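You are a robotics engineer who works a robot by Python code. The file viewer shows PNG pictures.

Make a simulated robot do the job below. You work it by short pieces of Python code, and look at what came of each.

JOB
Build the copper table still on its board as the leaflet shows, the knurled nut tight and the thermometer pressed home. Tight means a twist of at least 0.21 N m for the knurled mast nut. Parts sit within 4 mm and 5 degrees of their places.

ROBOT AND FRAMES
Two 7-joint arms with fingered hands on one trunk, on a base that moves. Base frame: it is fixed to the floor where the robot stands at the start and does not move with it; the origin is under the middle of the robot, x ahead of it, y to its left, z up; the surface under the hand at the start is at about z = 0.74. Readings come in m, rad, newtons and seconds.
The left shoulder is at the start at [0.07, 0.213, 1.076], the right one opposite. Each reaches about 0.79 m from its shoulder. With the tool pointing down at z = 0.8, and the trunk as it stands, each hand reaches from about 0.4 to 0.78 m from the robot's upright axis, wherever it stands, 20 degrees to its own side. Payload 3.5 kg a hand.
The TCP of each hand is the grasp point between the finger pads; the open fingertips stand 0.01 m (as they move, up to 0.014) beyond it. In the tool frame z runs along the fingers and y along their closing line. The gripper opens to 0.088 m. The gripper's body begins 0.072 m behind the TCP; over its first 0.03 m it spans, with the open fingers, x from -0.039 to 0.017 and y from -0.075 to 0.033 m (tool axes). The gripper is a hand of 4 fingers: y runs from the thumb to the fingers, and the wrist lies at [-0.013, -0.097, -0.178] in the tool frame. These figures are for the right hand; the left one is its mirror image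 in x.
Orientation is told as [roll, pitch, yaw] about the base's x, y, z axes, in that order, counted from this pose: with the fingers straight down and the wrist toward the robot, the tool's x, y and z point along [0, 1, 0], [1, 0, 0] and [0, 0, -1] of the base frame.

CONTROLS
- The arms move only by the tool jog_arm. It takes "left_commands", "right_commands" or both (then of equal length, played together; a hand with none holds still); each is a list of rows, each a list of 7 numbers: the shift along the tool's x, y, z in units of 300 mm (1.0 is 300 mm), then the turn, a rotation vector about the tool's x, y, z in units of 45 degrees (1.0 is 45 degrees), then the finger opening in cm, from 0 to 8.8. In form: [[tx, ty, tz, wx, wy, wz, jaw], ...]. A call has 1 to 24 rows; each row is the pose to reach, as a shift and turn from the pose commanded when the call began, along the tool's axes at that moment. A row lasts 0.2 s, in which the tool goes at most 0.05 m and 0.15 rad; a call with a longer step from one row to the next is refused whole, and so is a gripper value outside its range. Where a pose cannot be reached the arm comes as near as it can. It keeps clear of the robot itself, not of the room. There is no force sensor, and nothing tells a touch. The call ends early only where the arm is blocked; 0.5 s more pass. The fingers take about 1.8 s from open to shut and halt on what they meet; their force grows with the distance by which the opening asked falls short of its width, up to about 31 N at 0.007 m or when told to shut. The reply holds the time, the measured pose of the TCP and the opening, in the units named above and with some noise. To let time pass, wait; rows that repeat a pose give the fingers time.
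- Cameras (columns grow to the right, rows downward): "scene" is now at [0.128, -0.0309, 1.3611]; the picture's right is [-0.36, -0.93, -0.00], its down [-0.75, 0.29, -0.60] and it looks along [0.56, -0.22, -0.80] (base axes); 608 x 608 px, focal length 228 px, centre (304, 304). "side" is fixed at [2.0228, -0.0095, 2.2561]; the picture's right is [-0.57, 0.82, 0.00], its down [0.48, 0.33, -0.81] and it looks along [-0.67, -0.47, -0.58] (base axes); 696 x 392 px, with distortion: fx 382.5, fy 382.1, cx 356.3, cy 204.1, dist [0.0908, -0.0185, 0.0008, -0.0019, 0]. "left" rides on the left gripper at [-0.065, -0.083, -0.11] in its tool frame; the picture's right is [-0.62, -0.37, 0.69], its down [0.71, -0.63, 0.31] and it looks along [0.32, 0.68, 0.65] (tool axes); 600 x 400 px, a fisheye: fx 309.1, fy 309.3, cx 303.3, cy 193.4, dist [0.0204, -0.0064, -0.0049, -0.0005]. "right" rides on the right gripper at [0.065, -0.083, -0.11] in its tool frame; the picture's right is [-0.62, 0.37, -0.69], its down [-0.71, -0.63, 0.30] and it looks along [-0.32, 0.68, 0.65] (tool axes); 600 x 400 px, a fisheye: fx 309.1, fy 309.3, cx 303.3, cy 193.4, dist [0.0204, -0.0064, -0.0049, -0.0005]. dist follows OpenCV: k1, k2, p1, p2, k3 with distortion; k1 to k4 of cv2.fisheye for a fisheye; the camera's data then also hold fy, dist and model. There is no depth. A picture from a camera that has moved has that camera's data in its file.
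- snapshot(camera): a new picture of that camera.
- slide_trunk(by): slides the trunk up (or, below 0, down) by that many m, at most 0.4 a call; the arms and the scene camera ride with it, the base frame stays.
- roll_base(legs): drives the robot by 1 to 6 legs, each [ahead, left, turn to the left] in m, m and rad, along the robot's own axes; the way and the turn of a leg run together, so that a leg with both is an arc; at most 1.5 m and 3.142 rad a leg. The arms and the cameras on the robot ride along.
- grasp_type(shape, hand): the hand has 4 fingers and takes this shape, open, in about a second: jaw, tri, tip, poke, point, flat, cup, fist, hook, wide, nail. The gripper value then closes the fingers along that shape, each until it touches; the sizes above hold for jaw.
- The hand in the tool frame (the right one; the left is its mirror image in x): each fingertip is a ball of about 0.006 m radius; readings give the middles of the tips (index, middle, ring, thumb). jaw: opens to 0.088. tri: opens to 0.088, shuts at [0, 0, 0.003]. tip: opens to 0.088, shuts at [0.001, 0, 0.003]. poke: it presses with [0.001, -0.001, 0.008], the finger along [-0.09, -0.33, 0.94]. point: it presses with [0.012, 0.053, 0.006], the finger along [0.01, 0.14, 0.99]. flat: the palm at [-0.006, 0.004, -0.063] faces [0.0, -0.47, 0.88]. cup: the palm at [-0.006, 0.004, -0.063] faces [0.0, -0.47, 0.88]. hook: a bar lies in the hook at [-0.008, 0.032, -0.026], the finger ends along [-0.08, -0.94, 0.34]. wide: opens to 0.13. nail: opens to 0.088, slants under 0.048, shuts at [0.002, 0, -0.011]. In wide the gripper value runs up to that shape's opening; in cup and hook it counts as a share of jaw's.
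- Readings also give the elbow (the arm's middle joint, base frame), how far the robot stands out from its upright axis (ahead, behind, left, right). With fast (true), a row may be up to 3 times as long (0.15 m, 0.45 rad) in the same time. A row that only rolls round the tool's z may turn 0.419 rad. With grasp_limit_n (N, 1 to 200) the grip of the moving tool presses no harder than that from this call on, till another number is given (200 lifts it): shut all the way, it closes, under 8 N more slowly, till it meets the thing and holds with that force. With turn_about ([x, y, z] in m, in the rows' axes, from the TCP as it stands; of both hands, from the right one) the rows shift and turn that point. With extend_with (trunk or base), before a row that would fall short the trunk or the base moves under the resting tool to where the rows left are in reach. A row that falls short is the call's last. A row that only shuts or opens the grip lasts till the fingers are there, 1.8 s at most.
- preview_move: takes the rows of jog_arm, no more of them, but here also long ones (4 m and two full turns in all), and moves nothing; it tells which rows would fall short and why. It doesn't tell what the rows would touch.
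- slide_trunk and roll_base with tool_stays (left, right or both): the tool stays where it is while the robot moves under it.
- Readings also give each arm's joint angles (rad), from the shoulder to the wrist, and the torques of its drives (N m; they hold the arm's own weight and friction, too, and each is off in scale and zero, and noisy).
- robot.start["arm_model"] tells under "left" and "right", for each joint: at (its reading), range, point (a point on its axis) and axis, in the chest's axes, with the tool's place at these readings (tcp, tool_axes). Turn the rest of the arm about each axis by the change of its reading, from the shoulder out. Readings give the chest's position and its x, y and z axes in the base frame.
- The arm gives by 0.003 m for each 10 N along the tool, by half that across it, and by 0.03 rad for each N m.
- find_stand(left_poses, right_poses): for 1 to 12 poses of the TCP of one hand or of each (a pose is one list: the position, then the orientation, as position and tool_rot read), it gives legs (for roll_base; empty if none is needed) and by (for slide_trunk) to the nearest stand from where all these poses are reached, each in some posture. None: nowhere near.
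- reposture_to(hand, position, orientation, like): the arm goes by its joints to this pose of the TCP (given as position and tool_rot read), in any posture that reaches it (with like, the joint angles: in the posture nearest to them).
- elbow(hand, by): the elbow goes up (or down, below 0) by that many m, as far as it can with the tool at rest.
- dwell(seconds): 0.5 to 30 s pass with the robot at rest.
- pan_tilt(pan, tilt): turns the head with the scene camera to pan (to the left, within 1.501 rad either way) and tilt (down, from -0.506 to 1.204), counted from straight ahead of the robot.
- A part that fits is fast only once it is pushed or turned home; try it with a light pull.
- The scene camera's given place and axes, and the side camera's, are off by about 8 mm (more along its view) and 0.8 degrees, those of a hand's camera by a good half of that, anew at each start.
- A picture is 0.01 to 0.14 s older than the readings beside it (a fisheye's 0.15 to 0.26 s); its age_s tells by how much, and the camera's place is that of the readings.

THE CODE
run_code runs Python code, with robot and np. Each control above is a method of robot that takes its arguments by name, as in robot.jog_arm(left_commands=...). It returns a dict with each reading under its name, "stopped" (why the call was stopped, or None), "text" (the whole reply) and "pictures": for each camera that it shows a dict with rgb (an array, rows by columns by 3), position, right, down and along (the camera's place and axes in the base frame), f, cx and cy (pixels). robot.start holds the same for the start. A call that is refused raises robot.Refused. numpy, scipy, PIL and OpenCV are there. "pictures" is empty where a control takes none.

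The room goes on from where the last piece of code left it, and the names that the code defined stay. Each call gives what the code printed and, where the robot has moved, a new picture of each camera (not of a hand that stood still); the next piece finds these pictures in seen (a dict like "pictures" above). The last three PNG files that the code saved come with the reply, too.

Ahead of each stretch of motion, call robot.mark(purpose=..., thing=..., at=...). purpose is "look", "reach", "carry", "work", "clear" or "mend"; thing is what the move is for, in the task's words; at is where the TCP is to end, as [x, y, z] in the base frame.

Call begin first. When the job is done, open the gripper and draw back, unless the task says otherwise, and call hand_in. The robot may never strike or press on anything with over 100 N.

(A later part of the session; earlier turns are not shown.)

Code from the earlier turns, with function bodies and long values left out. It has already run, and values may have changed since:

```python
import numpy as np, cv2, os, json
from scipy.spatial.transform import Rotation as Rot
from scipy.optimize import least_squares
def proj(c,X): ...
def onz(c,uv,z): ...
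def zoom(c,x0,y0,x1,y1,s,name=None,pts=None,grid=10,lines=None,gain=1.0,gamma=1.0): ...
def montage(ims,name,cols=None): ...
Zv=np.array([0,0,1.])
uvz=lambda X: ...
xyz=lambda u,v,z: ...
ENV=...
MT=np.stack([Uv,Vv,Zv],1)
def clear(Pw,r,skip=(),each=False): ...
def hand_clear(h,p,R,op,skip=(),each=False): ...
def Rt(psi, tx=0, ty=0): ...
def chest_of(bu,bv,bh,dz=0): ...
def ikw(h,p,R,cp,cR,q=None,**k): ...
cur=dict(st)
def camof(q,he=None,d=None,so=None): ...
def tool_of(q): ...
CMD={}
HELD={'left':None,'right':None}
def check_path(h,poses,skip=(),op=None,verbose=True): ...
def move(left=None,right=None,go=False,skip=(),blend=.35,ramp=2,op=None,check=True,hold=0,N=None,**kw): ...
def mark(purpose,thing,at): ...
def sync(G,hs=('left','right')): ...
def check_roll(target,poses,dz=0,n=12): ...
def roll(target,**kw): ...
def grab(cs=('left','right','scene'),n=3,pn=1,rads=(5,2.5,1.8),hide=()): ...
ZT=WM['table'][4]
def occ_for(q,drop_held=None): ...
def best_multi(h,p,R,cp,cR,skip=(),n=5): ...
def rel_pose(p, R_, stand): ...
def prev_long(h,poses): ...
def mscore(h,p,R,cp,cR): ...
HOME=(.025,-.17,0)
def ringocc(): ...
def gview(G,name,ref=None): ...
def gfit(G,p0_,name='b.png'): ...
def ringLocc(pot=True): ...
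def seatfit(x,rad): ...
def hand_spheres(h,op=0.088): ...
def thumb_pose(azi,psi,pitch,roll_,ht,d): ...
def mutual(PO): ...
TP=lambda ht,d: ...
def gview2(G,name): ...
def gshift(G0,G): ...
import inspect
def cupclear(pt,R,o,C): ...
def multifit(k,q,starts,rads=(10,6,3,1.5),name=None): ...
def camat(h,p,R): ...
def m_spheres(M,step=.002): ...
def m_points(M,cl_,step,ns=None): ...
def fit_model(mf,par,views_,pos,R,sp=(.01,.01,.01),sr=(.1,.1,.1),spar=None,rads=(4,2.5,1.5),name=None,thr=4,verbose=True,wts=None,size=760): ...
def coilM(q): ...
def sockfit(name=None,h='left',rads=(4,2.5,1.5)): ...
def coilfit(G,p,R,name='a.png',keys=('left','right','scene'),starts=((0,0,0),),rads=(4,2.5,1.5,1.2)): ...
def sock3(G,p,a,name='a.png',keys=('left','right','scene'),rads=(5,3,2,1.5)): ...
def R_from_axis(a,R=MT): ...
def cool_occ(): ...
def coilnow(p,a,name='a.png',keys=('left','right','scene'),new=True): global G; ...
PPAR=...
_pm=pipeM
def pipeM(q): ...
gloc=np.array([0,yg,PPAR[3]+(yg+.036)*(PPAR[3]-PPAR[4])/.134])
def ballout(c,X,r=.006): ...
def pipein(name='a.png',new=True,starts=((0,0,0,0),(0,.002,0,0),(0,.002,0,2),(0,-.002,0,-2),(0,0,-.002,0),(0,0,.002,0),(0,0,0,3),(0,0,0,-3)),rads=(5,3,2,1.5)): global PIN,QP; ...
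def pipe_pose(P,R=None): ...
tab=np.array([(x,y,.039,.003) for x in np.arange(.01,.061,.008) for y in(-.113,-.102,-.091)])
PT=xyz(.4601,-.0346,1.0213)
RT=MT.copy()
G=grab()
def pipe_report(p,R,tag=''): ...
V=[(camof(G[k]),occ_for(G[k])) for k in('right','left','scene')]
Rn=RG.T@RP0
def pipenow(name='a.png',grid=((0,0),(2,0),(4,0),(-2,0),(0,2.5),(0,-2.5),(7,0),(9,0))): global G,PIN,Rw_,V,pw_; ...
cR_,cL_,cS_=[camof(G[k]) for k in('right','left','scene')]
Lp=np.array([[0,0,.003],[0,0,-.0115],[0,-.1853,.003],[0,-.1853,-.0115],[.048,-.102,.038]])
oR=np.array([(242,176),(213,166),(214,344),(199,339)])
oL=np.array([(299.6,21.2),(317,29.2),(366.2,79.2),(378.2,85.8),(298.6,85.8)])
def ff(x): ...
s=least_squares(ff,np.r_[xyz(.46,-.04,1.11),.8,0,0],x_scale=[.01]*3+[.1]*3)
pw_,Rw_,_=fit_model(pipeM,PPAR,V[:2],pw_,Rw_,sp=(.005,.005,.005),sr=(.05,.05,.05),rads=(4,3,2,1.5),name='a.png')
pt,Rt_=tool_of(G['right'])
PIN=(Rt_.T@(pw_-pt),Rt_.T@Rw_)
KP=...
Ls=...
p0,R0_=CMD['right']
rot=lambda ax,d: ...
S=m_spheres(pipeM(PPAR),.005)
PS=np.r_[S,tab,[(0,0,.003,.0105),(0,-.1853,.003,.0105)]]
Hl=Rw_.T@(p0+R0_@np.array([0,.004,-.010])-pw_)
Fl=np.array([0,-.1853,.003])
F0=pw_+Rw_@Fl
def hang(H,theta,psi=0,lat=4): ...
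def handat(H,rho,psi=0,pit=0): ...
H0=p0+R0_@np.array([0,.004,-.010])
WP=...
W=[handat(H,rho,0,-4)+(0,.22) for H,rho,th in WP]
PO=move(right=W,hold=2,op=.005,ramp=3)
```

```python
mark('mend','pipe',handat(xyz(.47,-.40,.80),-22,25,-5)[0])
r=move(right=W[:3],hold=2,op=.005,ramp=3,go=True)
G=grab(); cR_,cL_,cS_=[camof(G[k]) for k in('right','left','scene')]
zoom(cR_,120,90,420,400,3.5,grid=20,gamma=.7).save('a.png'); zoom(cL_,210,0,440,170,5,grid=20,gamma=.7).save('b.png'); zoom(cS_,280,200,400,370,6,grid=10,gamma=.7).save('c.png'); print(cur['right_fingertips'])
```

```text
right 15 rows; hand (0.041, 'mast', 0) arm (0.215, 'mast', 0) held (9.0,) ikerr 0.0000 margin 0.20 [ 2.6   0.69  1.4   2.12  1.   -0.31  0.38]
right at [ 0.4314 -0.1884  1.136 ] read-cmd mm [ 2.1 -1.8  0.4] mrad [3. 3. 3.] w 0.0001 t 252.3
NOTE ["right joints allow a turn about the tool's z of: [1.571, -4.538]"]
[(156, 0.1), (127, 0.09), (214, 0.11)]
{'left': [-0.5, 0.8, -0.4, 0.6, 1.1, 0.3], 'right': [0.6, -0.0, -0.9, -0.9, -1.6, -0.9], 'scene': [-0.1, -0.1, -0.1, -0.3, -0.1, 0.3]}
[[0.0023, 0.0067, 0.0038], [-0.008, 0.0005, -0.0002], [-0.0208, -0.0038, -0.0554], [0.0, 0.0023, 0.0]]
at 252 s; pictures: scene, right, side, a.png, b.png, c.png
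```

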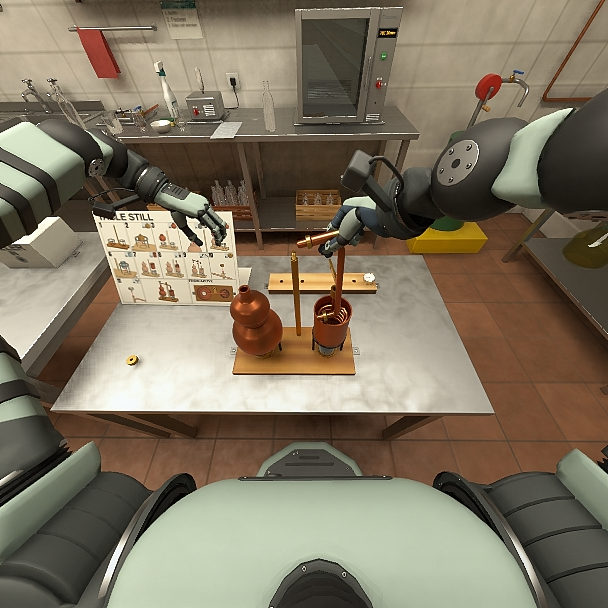

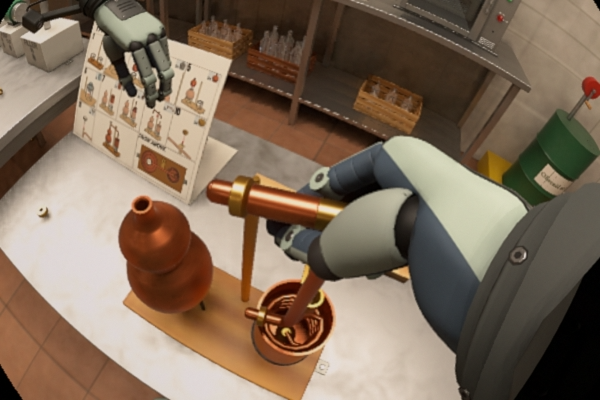

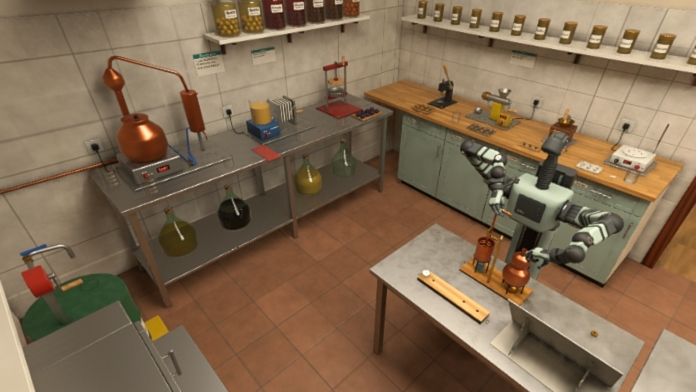

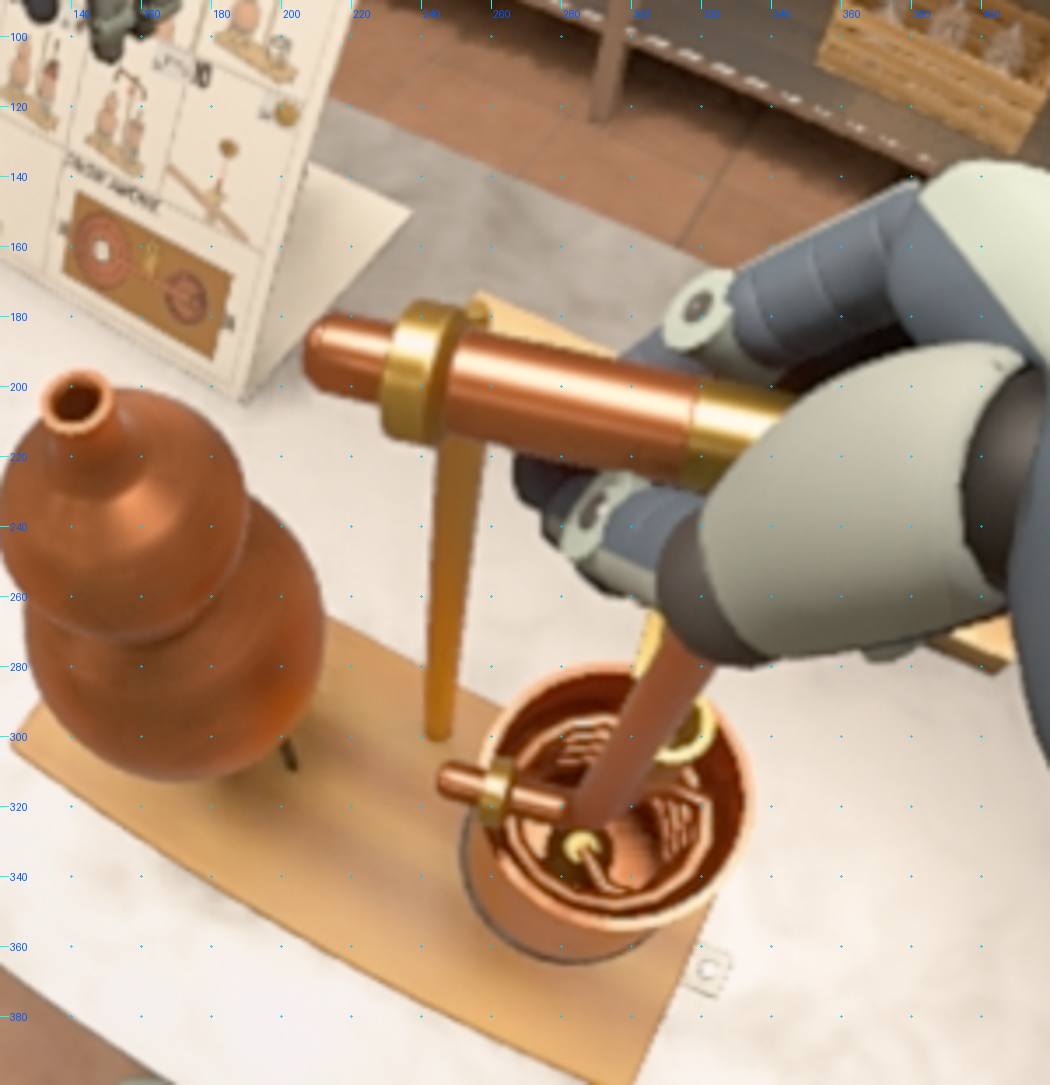

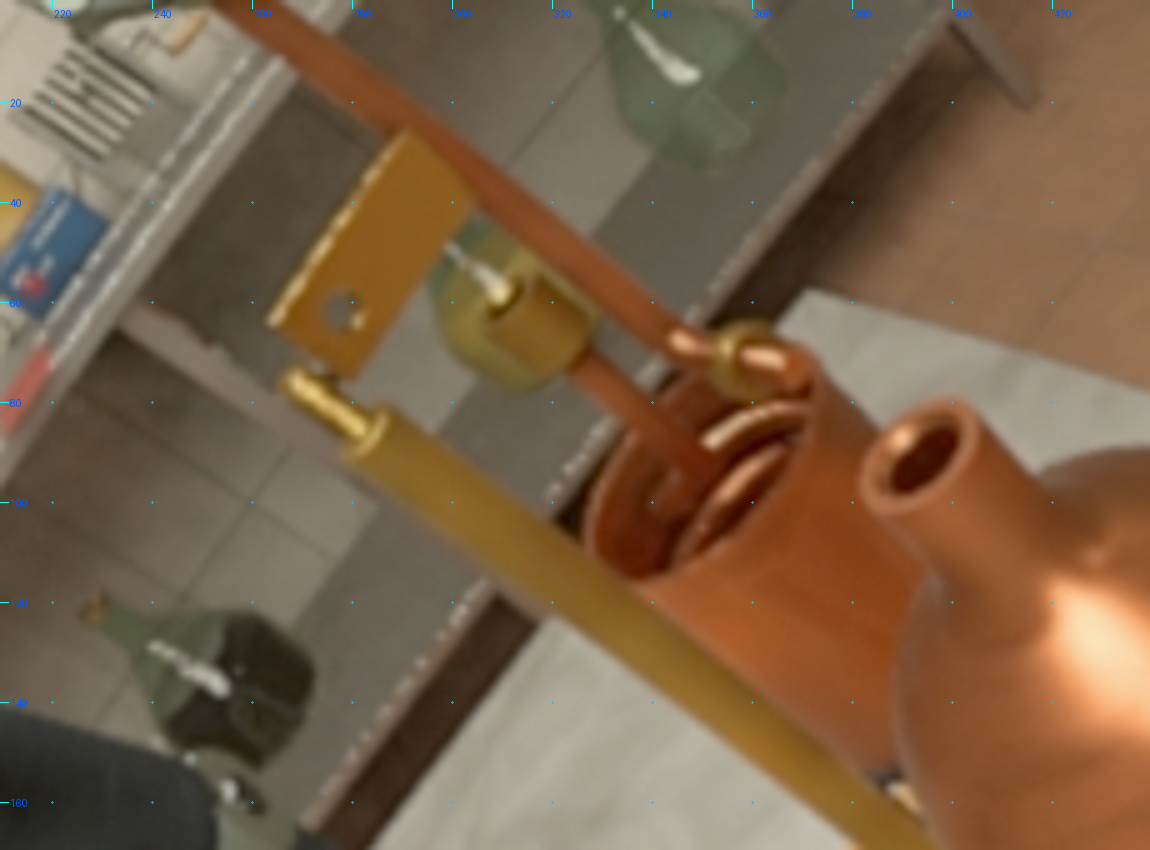

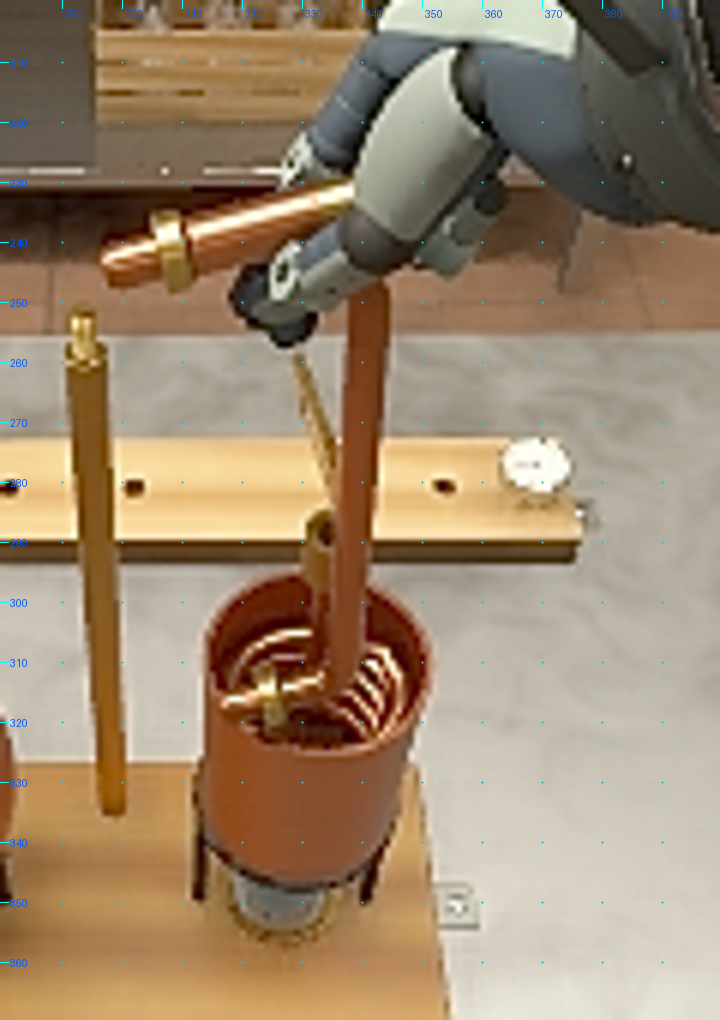

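```python
def pipe_pts(obs,x0):
    def ff(x):
        Rm=MT@Rot.from_rotvec(x[3:]).as_matrix(); return np.concatenate([(proj(c,x[:3]+Rm@np.array(L))[0]-uv) for c,L,uv in obs])
    s=least_squares(ff,x0,x_scale=[.01]*3+[.1]*3); print(np.round(s.fun,1)); return s.x[:3],MT@Rot.from_rotvec(s.x[3:]).as_matrix()
pw_,Rw_=pipe_pts([(cR_,Lp[0],(236,195.5)),(cR_,Lp[1],(207,189.5)),(cR_,Lp[2],(261,315.5)),(cR_,Lp[3],(245,311.5)),(cL_,Lp[2],(359,71.5)),(cL_,Lp[3],(367.5,74.5)),(cL_,Lp[4],(278,61.5)),(cS_,Lp[0],(308.3,241.3)),(cS_,Lp[2],(325,315.5))],np.r_[xyz(.44,-.16,1.15),1.4,0,0])
V=[(camof(G[k]),occ_for(G[k])) for k in('right','left','scene')]
pw_,Rw_,_=fit_model(pipeM,PPAR,V,pw_,Rw_,sp=(.005,.005,.005),sr=(.05,.05,.05),rads=(4,3,2,1.5),name='a.png')
def pstate():
    global PIN
    pt,Rt_=tool_of(G['right']); PIN=(Rt_.T@(pw_-pt),Rt_.T@Rw_)
    print('psi,lat,theta',np.round(Rot.from_matrix(MT.T@Rw_).as_euler('ZYX',degrees=True),1),'down in pipe frame',np.round(-Rw_[2],3),'in hand',np.round(np.degrees(Rot.from_matrix(Rn.T@PIN[1]).as_rotvec()),1))
    for k,v_ in KP.items(): print(k,np.round(uvz(pw_+Rw_@v_),4),'tool',np.round((PIN[0]+PIN[1]@v_)*1000,1))
pstate()
```

```text
[-0.3  0.1  1.3  0.5  0.4  0.3  2.3  0.8  1.   0.1  0.5 -1.6 -0.1 -0.6
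 -2.7  0.2 -5.9 -3.5]
  fit n [373, 236, 134] good 429 med 0.39 px sd mm [0.1 0.1 0.1] deg [0.  0.1 0. ]
psi,lat,theta [10.3  0.9 81.9] down in pipe frame [ 0.015 -0.99  -0.141] in hand [54.7  6.2  8.8]
well top [ 0.4459 -0.2266  1.1632] tool [-14.5  11.1 -43.2]
junction [ 0.4393 -0.1907  1.153 ] tool [  9.3   5.4 -14.1]
bend [ 0.4431 -0.2137  1.131 ] tool [-21.9  10.8  -9.2]
old pinch [ 0.4425 -0.2139  1.0906] tool [-44.7  13.3  24.1]
tabL [ 0.4416 -0.2104  1.0709] tool [-52.9  13.8  42.4]
hole [ 0.4889 -0.2037  1.0573] tool [-53.1  62.1  54.2]
tab end [ 0.5007 -0.2015  1.0571] tool [-51.   73.9  54.8]
elbow [ 0.4407 -0.2135  0.9794] tool [-106.8   19.9  116.1]
Rtip [ 0.4333 -0.1738  0.9684] tool [-80.4  13.7 148. ]
Ltip [ 0.4315 -0.1477  1.1518] tool [43.9 -2.  11.6]
com [ 0.4434 -0.2032  1.076 ] tool [-44.   15.3  42.1]
at 252 s; pictures: a.png
```

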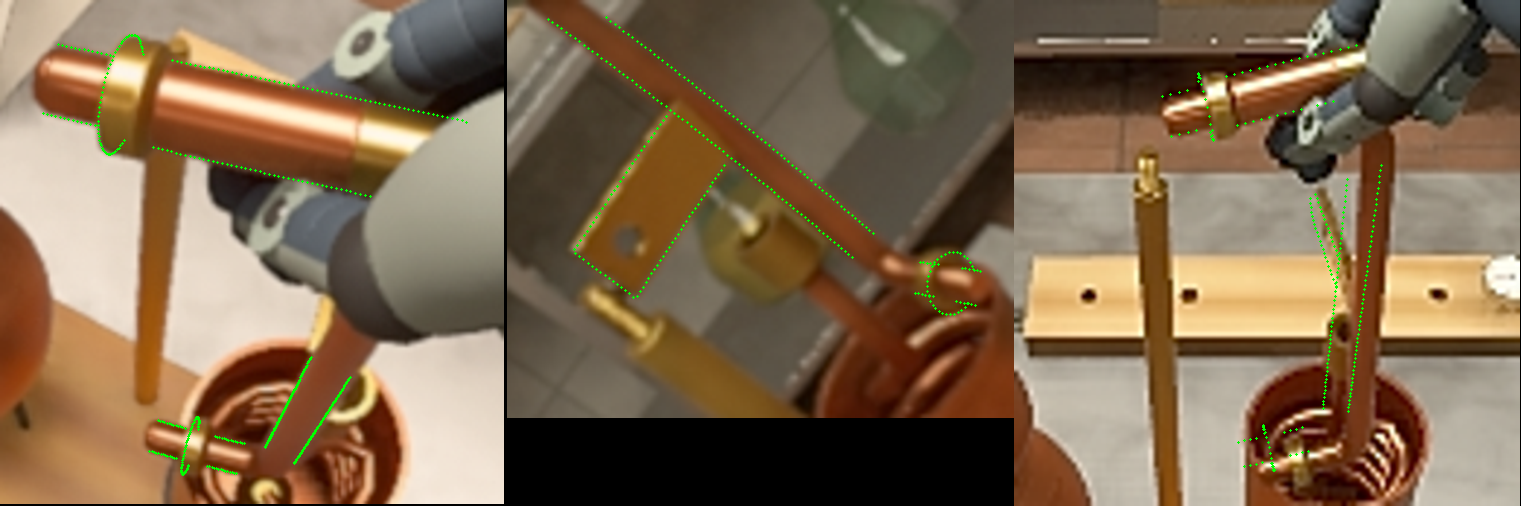

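```python
Hl=np.array([0,-.0165,.040]); psi=15
F=xyz(.525,-.56,ZT+.0105); 
def lay(theta,psi=15,rho=None,pit=0,lat=0):
    p,R=hang(np.zeros(3),theta,psi,lat); H=F-(p+R@Fl); return H
Hh=lay(84); print(np.round(uvz(Hh),4))
WP=[(xyz(.418,-.202,1.166),38,0,.3),(xyz(.408,-.26,1.175),38,0,.45),(xyz(.43,-.37,1.14),38,4,.55),(xyz(.50,-.51,1.02),38,8,.55),(Hh+Zv*.018,38,8,.35)]
W=[handat(H,rho,ps_,-4)+(0,sp) for H,rho,ps_,sp in WP]
PO=move(right=W,hold=2,op=.005,ramp=3); 
out=[]
for p_,R_,o in PO['right']:
    p,R=hang(p_+R_@np.array([0,.004,-.010]),83,10,0); x=clear(p+PS[:,:3]@R.T,PS[:,3]); out.append((round(float(x[0]),3),x[1]))
print(out)
for th,rho,pit in((60,20,0),(35,2,0),(15,-12,0),(3,-22,0)):
    H=lay(th); P=handat(H,rho,15,pit); print(th,np.round(uvz(H),3),hand_clear('right',*P,.005))
check_path('right',[W[-1][:3]]+[handat(lay(th),rho,15,0)+(0,) for th,rho in((60,20),(35,2),(15,-12),(3,-22))],op=.005)
```

```text
[ 0.53   -0.5785  0.9223]
right 29 rows; hand (0.094, 'mast', 0) arm (0.257, 'coil', 0) held (9.0,) ikerr 0.0000 margin 0.26 [ 2.13  1.33  1.05  1.32  0.96 -0.72 -1.21]
preview: every row is in reach
MORE THAN 24 ROWS: 29
[(0.011, 'coil'), (0.014, 'coil'), (0.019, 'coil'), (0.025, 'coil'), (0.029, 'coil'), (0.033, 'coil'), (0.042, 'coil'), (0.043, 'cooler'), (0.05, 'cooler'), (0.063, 'cooler'), (0.081, 'cooler'), (0.096, 'cooler'), (0.113, 'cooler'), (0.131, 'cooler'), (0.149, 'cooler'), (0.14, 'table'), (0.125, 'table'), (0.109, 'table'), (0.094, 'table'), (0.082, 'table'), (0.07, 'table'), (0.058, 'table'), (0.046, 'table'), (0.034, 'table'), (0.025, 'table'), (0.02, 'table'), (0.018, 'table'), (0.018, 'table'), (0.018, 'table')]
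60 [ 0.511 -0.509  0.915] (np.float64(0.15389090279866535), 'table')
35 [ 0.495 -0.447  0.878] (np.float64(0.1183221518731784), 'table')
15 [ 0.485 -0.412  0.83 ] (np.float64(0.07017243312237276), 'table')
3 [ 0.482 -0.399  0.796] (np.float64(0.0363571791232803), 'table')
right 5 rows; hand (0.036, 'table', 4) arm (0.101, 'cooler', 4) held (9.0,) ikerr 0.0000 margin 0.10 [ 1.6   0.87  1.32  2.24  1.37  0.86 -0.6 ]
at 252 s; pictures: scene, side
```

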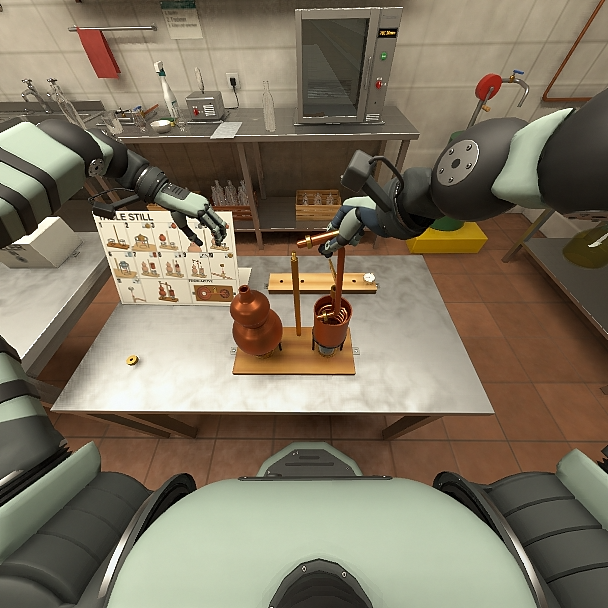

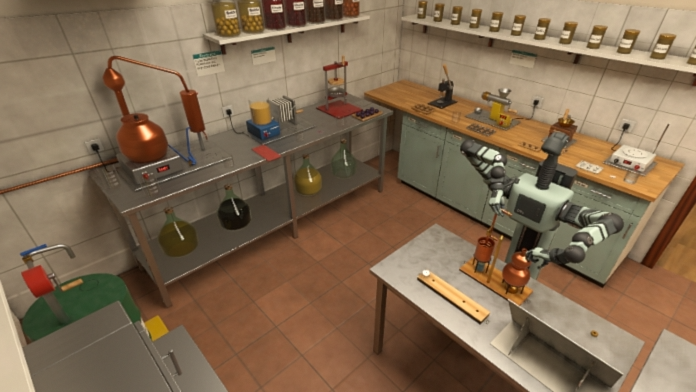

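```python
F=xyz(.55,-.54,ZT+.0105); Hh=lay(84)
WP=[(xyz(.416,-.202,1.166),38,0,.3),(xyz(.408,-.26,1.172),38,0,.45),(xyz(.435,-.36,1.13),38,4,.55),(xyz(.52,-.50,1.01),38,8,.55),(Hh+Zv*.02,38,8,.35)]
W=[handat(H,rho,ps_,-4)+(0,sp) for H,rho,ps_,sp in WP]
PO=move(right=W,hold=1,op=.005,N=23); print(len(PO['right']))
mark('mend','pipe',handat(lay(3),-22,15,0)[0])
r=move(right=W,hold=1,op=.005,N=23,go=True)
G=grab(('right','scene')); cR_,cS_=[camof(G[k]) for k in('right','scene')]; print(cur['right_fingertips'])
V=[(camof(G[k]),occ_for(G[k])) for k in('right','scene')]
def pipe_search(grid,name='a.png',use=1,rads=(8,5,3,1.5)):
    global pw_,Rw_
    pt,Rt_=tool_of(G['right']); res=[]; g=PIN[0]+PIN[1]@Hl
    for d in grid:
        R=PIN[1]@Rot.from_rotvec(np.radians(d)).as_matrix()
        o=fit_model(pipeM,PPAR,V[:use],pt+Rt_@(g-R@Hl),Rt_@R,sp=(.008,.008,.008),sr=(.1,.1,.1),rads=rads,verbose=False); res.append((fit_model.score,o))
    res.sort(key=lambda x:-x[0]); print([int(s) for s,o in res]); pw_,Rw_,_=res[0][1]
    pw_,Rw_,_=fit_model(pipeM,PPAR,V,pw_,Rw_,sp=(.005,.005,.005),sr=(.05,.05,.05),rads=(2,1.5),name=name); pstate()
pipe_search([(a,b,c_) for a in(-8,-3,2) for b,c_ in((0,0),(5,0),(-5,0),(0,4),(0,-4))])
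```

```text
right 24 rows; hand (0.103, 'mast', 0) arm (0.264, 'coil', 0) held (9.0,) ikerr 0.0000 margin 0.30 [ 2.08  1.25  1.05  1.3   0.87 -0.71 -1.12]
preview: every row is in reach
24
right 24 rows; hand (0.103, 'mast', 0) arm (0.264, 'coil', 0) held (9.0,) ikerr 0.0000 margin 0.30 [ 2.08  1.25  1.05  1.3   0.87 -0.71 -1.12]
right at [ 0.5496 -0.553   0.9348] read-cmd mm [ 0.7  1.2 -0.8] mrad [6. 2. 2.] w 0.0002 t 258.0
NOTE ["right joints allow a turn about the tool's z of: [2.269, -0.873]"]
[(194, 0.11), (221, 0.12)]
{'right': [1.9, -0.7, -0.4, -0.2, 0.2, -0.5], 'scene': [-0.0, -0.1, -0.2, -0.3, -0.1, 0.4]}
[[0.0063, 0.0026, 0.0021], [-0.0081, -0.0045, -0.0017], [-0.0208, -0.0038, -0.0554], [0.0011, 0.0057, -0.0018]]
[348, 306, 296, 291, 284, 259, 240, 195, 179, 160, 130, 122, 121, 80, 57]
  fit n [442, 49] good 376 med 0.22 px sd mm [0.2 0.1 0.3] deg [0.  0.1 0.1]
psi,lat,theta [22.6 -3.7 86.8] down in pipe frame [-0.064 -0.996 -0.056] in hand [55.7  8.6 14.6]
well top [ 0.5657 -0.5976  0.969 ] tool [-13.5   6.  -55.8]
junction [ 0.5518 -0.563   0.9619] tool [ 10.2  -2.3 -27.4]
bend [ 0.5615 -0.5821  0.9381] tool [-20.1   6.2 -21.7]
old pinch [ 0.5625 -0.578   0.898 ] tool [-41.7  10.8  12.2]
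tabL [ 0.5616 -0.5726  0.8787] tool [-49.4  12.1  30.6]
hole [ 0.6069 -0.5546  0.8688] tool [-44.3  60.   42.8]
tab end [ 0.6179 -0.55    0.8696] tool [-40.9  71.5  43.4]
elbow [ 0.5651 -0.5659  0.7875] tool [-100.5   23.1  105.7]
Rtip [ 0.5498 -0.5277  0.7799] tool [-74.3  13.8 137. ]
Ltip [ 0.5349 -0.5227  0.9645] tool [ 44.5 -13.6  -2.6]
com [ 0.5616 -0.5658  0.8845] tool [-40.4  12.6  30.2]
at 258 s; pictures: scene, right, side, a.png
```

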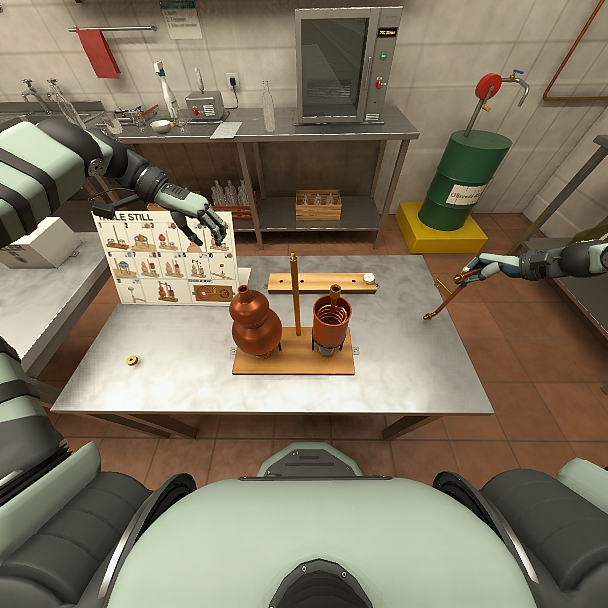

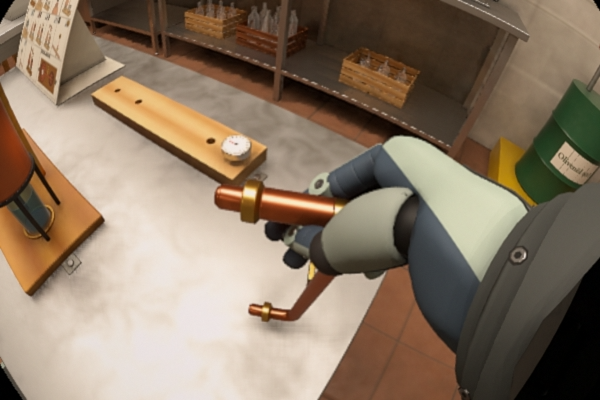

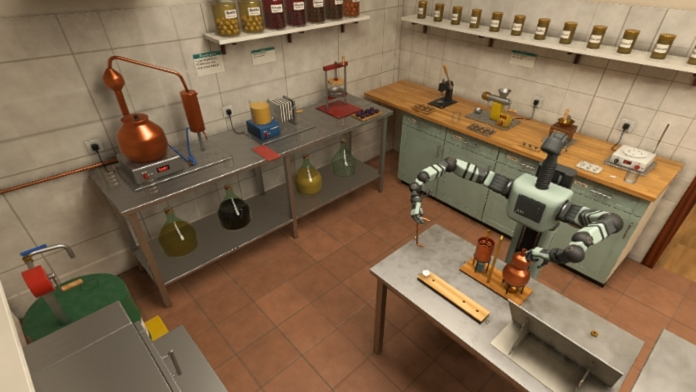

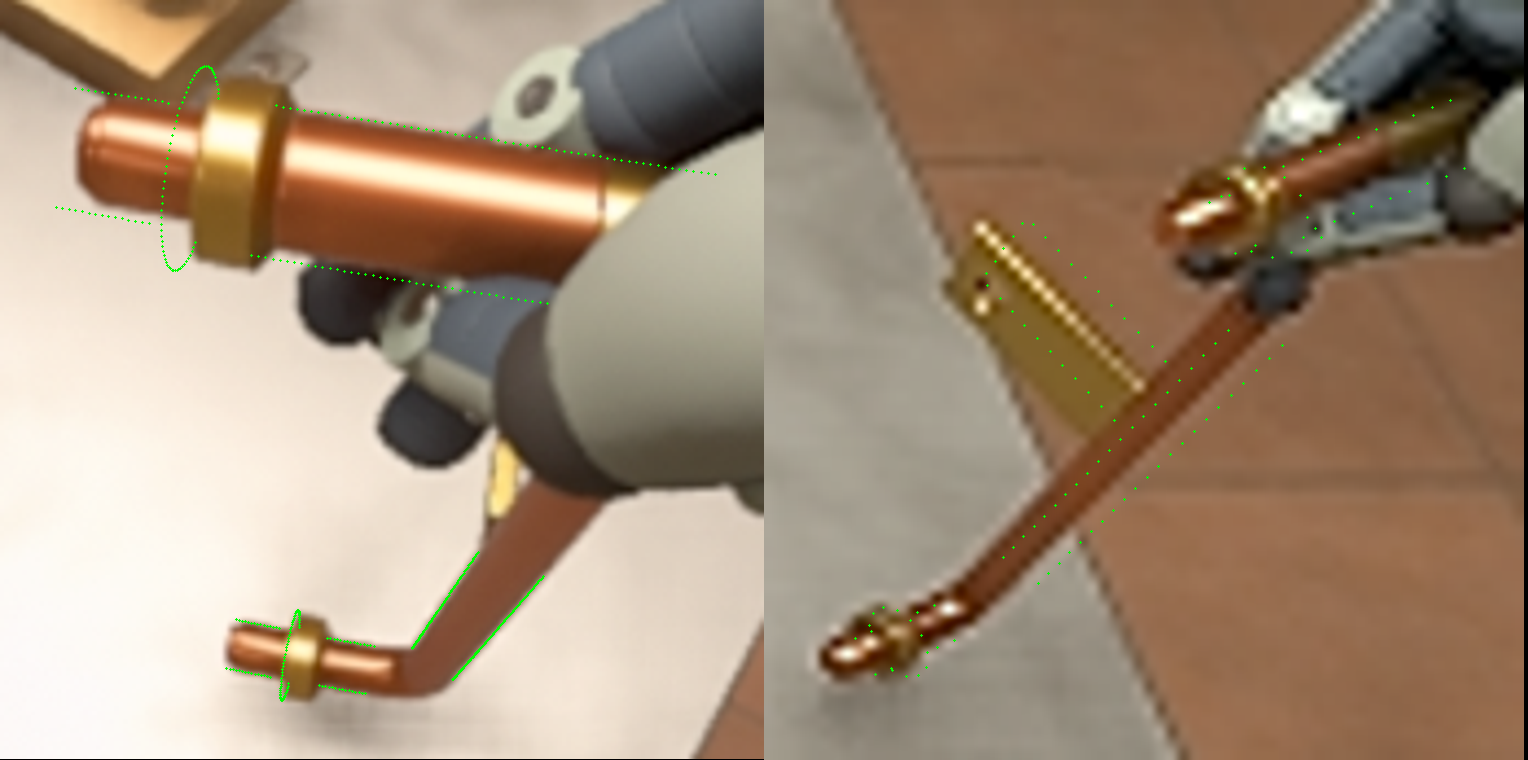

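```python
montage([zoom(cR_,205,165,345,330,5,grid=10,gamma=.7),zoom(cS_,415,255,490,330,10,grid=10,gamma=.7)],'b.png',2)
def pipeM(q):
    M=[e_ for e_ in _pm(q) if not(e_[0]=='circ' and (e_[1][0]>.04 or e_[1][2]<.01))]
    L=q[0]
    for y in(0,-L): M+=[('tube',[(0,y,.0005),(0,y,.0065)],.0098,1),('circ',(0,y,.0005),.0095),('circ',(0,y,.0065),.0095)]
    return M
PPAR[16]=.0055
pw_,Rw_=pipe_pts([(cR_,Lp[0],(252,201)),(cR_,Lp[1],(218,195)),(cR_,Lp[2],(266.5,312)),(cR_,Lp[3],(250,310)),(cS_,Lp[0],(461,278.5)),(cS_,Lp[2],(429,316))],np.r_[pw_,Rot.from_matrix(MT.T@Rw_).as_rotvec()])
pw_,Rw_,_=fit_model(pipeM,PPAR,V,pw_,Rw_,sp=(.005,.005,.005),sr=(.05,.05,.05),rads=(4,3,2,1.5),name='a.png'); pstate()
```

```text
[-1.5 -0.6  1.5  0.8 -1.   0.1  0.8 -0.4  0.5 -1.4  0.6  0.3]
  fit n [568, 120] good 397 med 0.43 px sd mm [0.2 0.1 0.2] deg [0.  0.1 0. ]
psi,lat,theta [23.5 -2.5 87.1] down in pipe frame [-0.044 -0.998 -0.051] in hand [55.8 10.1 14.1]
well top [ 0.5729 -0.5969  0.9615] tool [-18.   13.8 -50.5]
junction [ 0.5583 -0.5625  0.9546] tool [  5.6   4.7 -22.3]
bend [ 0.5678 -0.5816  0.9307] tool [-24.7  13.1 -16.4]
old pinch [ 0.568  -0.5776  0.8905] tool [-46.4  16.8  17.5]
tabL [ 0.5666 -0.5723  0.8712] tool [-54.   17.6  36. ]
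hole [ 0.6114 -0.5535  0.8604] tool [-49.   65.2  49.4]
tab end [ 0.6224 -0.5488  0.8609] tool [-45.6  76.7  50.3]
elbow [ 0.5682 -0.5657  0.7799] tool [-105.3   26.7  111.3]
Rtip [ 0.5521 -0.5278  0.7725] tool [-79.1  16.7 142.3]
Ltip [ 0.5408 -0.5225  0.9574] tool [39.9 -7.2  2.2]
com [ 0.5666 -0.5654  0.877 ] tool [-45.1  18.1  35.6]
at 258 s; pictures: b.png, a.png
```

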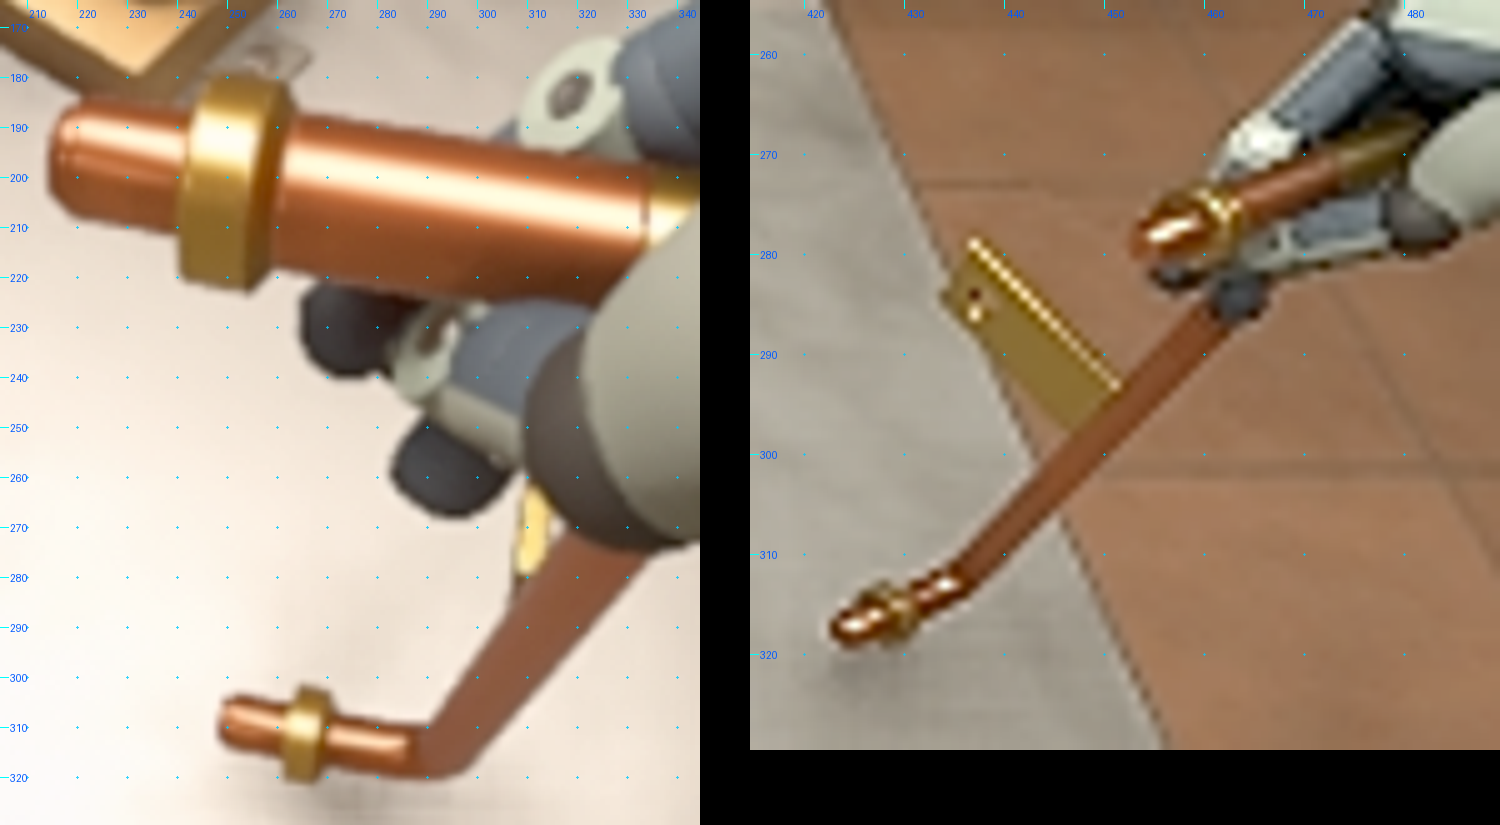

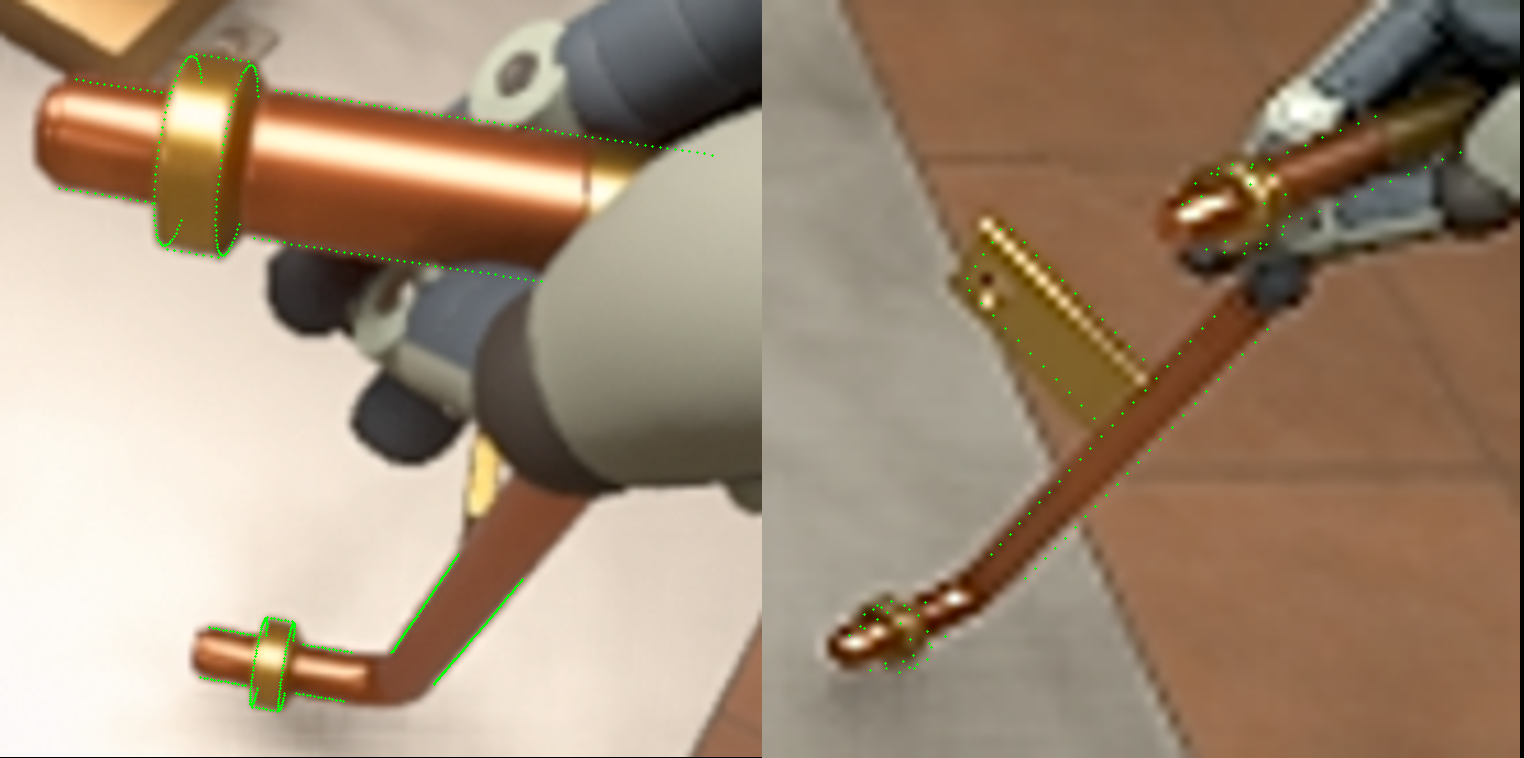

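```python
sync(G,('right',))
LOW=np.array([(r_*np.cos(a),y+r_*np.sin(a),z) for y in(0,-.1853) for r_,z in((.004,-.0128),(.0055,-.0108),(.0098,.0005),(.0098,.0065)) for a in np.linspace(0,6.28,24,endpoint=False)]+[(.0604,-.089,.0375),(.0604,-.115,.0375)])
def standing(Fxy,psi,lat,theta,dz=0):
    R=MT@rot([0,0,1],psi)@rot([0,1,0],lat)@rot([1,0,0],theta); p=xyz(*Fxy,0)-R@np.array([0,-.1853,-.008]); p[2]=ZT-(LOW@R.T)[:,2].min()+dz; return p,R
cp=np.array(cur['chest position']); cR=np.array(cur['chest axes']).T
for Fxy,psi in[((.555,-.535),23),((.60,-.53),45),((.62,-.50),65),((.63,-.46),85),((.60,-.54),10),((.62,-.55),30)]:
  for latf in(0,25):
    seq=[pipe_pose(*standing(Fxy,23+(psi-23)*t,latf*t*t,87*(1-t))) for t in(0,.3,.6,.8,1)]
    print(Fxy,psi,latf,np.round(uvz(seq[-1][0]),3),[round(float(hand_clear('right',*seq[-1],.005)[0]),3)],prev_long('right',seq)[:150])
```

```text
sync right [ 1.2 -1.1 -0.7] [3. 3. 2.]
(0.555, -0.535) 23 0 [ 0.488 -0.389  0.773] [0.014] right hand would fall short: row 5 (row 5: the arm would meet the robot's body; short by 0.011 m and 0.07 rad; another posture of the arm reaches the 
(0.555, -0.535) 23 25 [ 0.5   -0.384  0.774] [0.01] every row is in reach
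(0.6, -0.53) 45 0 [ 0.483 -0.42   0.773] [0.02] every row is in reach
(0.6, -0.53) 45 25 [ 0.492 -0.411  0.774] [0.02] every row is in reach
(0.62, -0.5) 65 0 [ 0.473 -0.436  0.773] [0.02] every row is in reach
(0.62, -0.5) 65 25 [ 0.478 -0.425  0.774] [0.02] every row is in reach
(0.63, -0.46) 85 0 [ 0.47  -0.45   0.773] [0.02] every row is in reach
(0.63, -0.46) 85 25 [ 0.471 -0.438  0.774] [0.02] every row is in reach
(0.6, -0.54) 10 0 [ 0.568 -0.383  0.773] [-0.027] every row is in reach
(0.6, -0.54) 10 25 [ 0.58  -0.381  0.774] [-0.026] every row is in reach
(0.62, -0.55) 30 0 [ 0.536 -0.413  0.773] [0.02] every row is in reach
(0.62, -0.55) 30 25 [ 0.547 -0.407  0.774] [0.02] every row is in reach
at 258 s; pictures: scene, side
```

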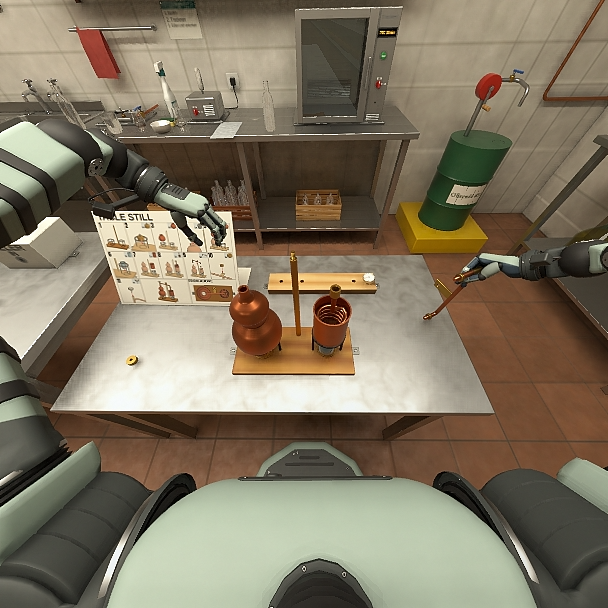

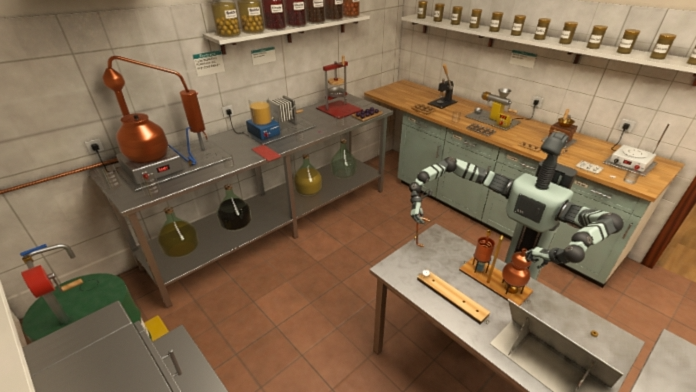

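```python
Pf=pipe_pose(PT,RT); Ph=pipe_pose(PT+Zv*.05,RT); print(np.round(uvz(Pf[0]),3)); print(np.round(MT.T@Pf[1],2))
print('wrist',np.round(uvz(Pf[0]+Pf[1]@[-.013,-.097,-.178]),3),'cam',np.round(uvz(Pf[0]+Pf[1]@[.065,-.083,-.11]),3),hand_clear('right',*Pf,.02,each=True))
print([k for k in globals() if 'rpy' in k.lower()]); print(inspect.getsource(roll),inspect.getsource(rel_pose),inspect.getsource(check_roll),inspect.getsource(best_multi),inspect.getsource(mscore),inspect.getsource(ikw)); print(HOME,cur.keys())
```

```text
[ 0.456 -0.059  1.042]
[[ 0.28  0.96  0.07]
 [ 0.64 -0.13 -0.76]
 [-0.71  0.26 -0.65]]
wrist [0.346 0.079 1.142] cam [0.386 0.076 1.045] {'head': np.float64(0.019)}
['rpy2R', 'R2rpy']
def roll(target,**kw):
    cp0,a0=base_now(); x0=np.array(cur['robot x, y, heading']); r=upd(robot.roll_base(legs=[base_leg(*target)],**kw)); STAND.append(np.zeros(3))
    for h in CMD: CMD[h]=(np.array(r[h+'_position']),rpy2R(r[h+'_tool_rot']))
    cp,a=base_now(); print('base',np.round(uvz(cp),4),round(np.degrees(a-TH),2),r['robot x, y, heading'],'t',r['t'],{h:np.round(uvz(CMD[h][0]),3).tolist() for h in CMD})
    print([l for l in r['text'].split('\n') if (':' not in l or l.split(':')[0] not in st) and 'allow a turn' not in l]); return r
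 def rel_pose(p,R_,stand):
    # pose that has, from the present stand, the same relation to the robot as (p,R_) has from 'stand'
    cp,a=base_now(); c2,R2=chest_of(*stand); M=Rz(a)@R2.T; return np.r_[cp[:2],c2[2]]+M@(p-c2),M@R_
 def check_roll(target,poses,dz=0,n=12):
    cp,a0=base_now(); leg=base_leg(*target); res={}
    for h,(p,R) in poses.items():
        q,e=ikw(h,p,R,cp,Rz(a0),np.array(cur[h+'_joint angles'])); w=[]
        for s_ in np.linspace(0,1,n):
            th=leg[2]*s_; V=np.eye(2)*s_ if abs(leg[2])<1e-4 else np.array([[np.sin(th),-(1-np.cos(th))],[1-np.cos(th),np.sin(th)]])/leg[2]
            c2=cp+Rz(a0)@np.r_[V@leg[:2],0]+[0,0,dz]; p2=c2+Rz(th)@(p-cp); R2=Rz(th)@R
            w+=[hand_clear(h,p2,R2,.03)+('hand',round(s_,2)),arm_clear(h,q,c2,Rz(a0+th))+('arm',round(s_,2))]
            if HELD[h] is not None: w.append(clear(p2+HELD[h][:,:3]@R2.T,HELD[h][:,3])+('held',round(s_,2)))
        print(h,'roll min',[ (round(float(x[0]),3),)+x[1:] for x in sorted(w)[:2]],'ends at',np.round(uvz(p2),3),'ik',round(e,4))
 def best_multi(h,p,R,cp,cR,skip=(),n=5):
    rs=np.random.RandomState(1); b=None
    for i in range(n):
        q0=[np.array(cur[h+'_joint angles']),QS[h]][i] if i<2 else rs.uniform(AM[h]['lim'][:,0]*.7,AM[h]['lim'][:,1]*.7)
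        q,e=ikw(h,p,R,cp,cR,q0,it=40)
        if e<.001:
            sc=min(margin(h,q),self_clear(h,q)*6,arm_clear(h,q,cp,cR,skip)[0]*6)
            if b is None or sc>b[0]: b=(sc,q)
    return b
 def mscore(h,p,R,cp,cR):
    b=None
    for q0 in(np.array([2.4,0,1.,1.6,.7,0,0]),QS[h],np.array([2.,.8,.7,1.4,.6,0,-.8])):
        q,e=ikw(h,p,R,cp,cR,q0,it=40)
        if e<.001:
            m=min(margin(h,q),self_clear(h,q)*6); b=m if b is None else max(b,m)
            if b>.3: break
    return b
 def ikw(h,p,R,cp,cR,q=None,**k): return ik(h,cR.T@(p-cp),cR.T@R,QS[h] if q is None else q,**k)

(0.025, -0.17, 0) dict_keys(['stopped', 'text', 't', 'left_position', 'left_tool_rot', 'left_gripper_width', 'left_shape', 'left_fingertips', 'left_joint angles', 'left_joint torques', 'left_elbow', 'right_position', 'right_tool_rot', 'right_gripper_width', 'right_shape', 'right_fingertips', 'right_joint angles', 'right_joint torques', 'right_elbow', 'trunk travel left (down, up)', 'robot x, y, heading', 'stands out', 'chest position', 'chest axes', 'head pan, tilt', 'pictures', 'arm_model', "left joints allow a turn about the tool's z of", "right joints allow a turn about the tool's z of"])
at 258 s; pictures: none, as the robot has not moved
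```

```python
Pmid=pipe_pose(xyz(.52,-.36,1.0),RT)
for stand in[(.025,-.17,0),(.025,0,0),(.025,.1,0),(.025,.2,0),(-.03,0.,0),(-.03,.1,0),(-.03,.2,0),(-.06,.1,0),(.0,.0,15),(.0,-.1,20),(-.03,-.17,25)]:
    c2,R2=chest_of(*stand); b=mscore('right',*Pf,c2,R2)
    print(stand,None if b is None else round(b,2),prev_long('right',[pipe_pose(*standing((.6,-.54),20,0,40,.05)),rel_pose(*pipe_pose(PT+Zv*.05+xyz(0,-.15,0),RT),stand),rel_pose(*Ph,stand),rel_pose(*Pf,stand)])[:170])
```

```text
(0.025, -0.17, 0) None right hand would fall short: row 2, 3, 4 (row 2: the arm would meet the robot's body; short by 0.067 m and 0.157 rad; no clear posture reaches the last pose from here; it
(0.025, 0, 0) None right hand would fall short: row 3, 4 (row 3: the arm would meet the robot's body; short by 0.076 m and 0.0 rad; no clear posture reaches the last pose from here; it does
(0.025, 0.1, 0) -0.03 every row is in reach
(0.025, 0.2, 0) 0.15 every row is in reach
(-0.03, 0.0, 0) None right hand would fall short: row 3, 4 (row 3: the arm would meet the robot's body; short by 0.081 m and 0.0 rad; no clear posture reaches the last pose from here; it does
(-0.03, 0.1, 0) 0.09 every row is in reach
(-0.03, 0.2, 0) 0.24 every row is in reach
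(-0.06, 0.1, 0) 0.08 right hand would fall short: row 4 (row 4: the arm would meet the robot's body; short by 0.006 m and 0.0 rad; the last pose is in reach with the trunk moved by -0.05 m; w
(0.0, 0.0, 15) None right hand would fall short: row 3, 4 (row 3: the arm would meet the robot's body; short by 0.019 m and 0.0 rad; no clear posture reaches the last pose from here; it does
(0.0, -0.1, 20) None right hand would fall short: row 3, 4 (row 3: the arm would meet the robot's body; short by 0.101 m and 0.0 rad; no clear posture reaches the last pose from here; it does
(-0.03, -0.17, 25) None right hand would fall short: row 3, 4 (row 3: the arm would meet the robot's body; short by 0.152 m and 0.0 rad; no clear posture reaches the last pose from here; it does
at 258 s; pictures: scene, side
```

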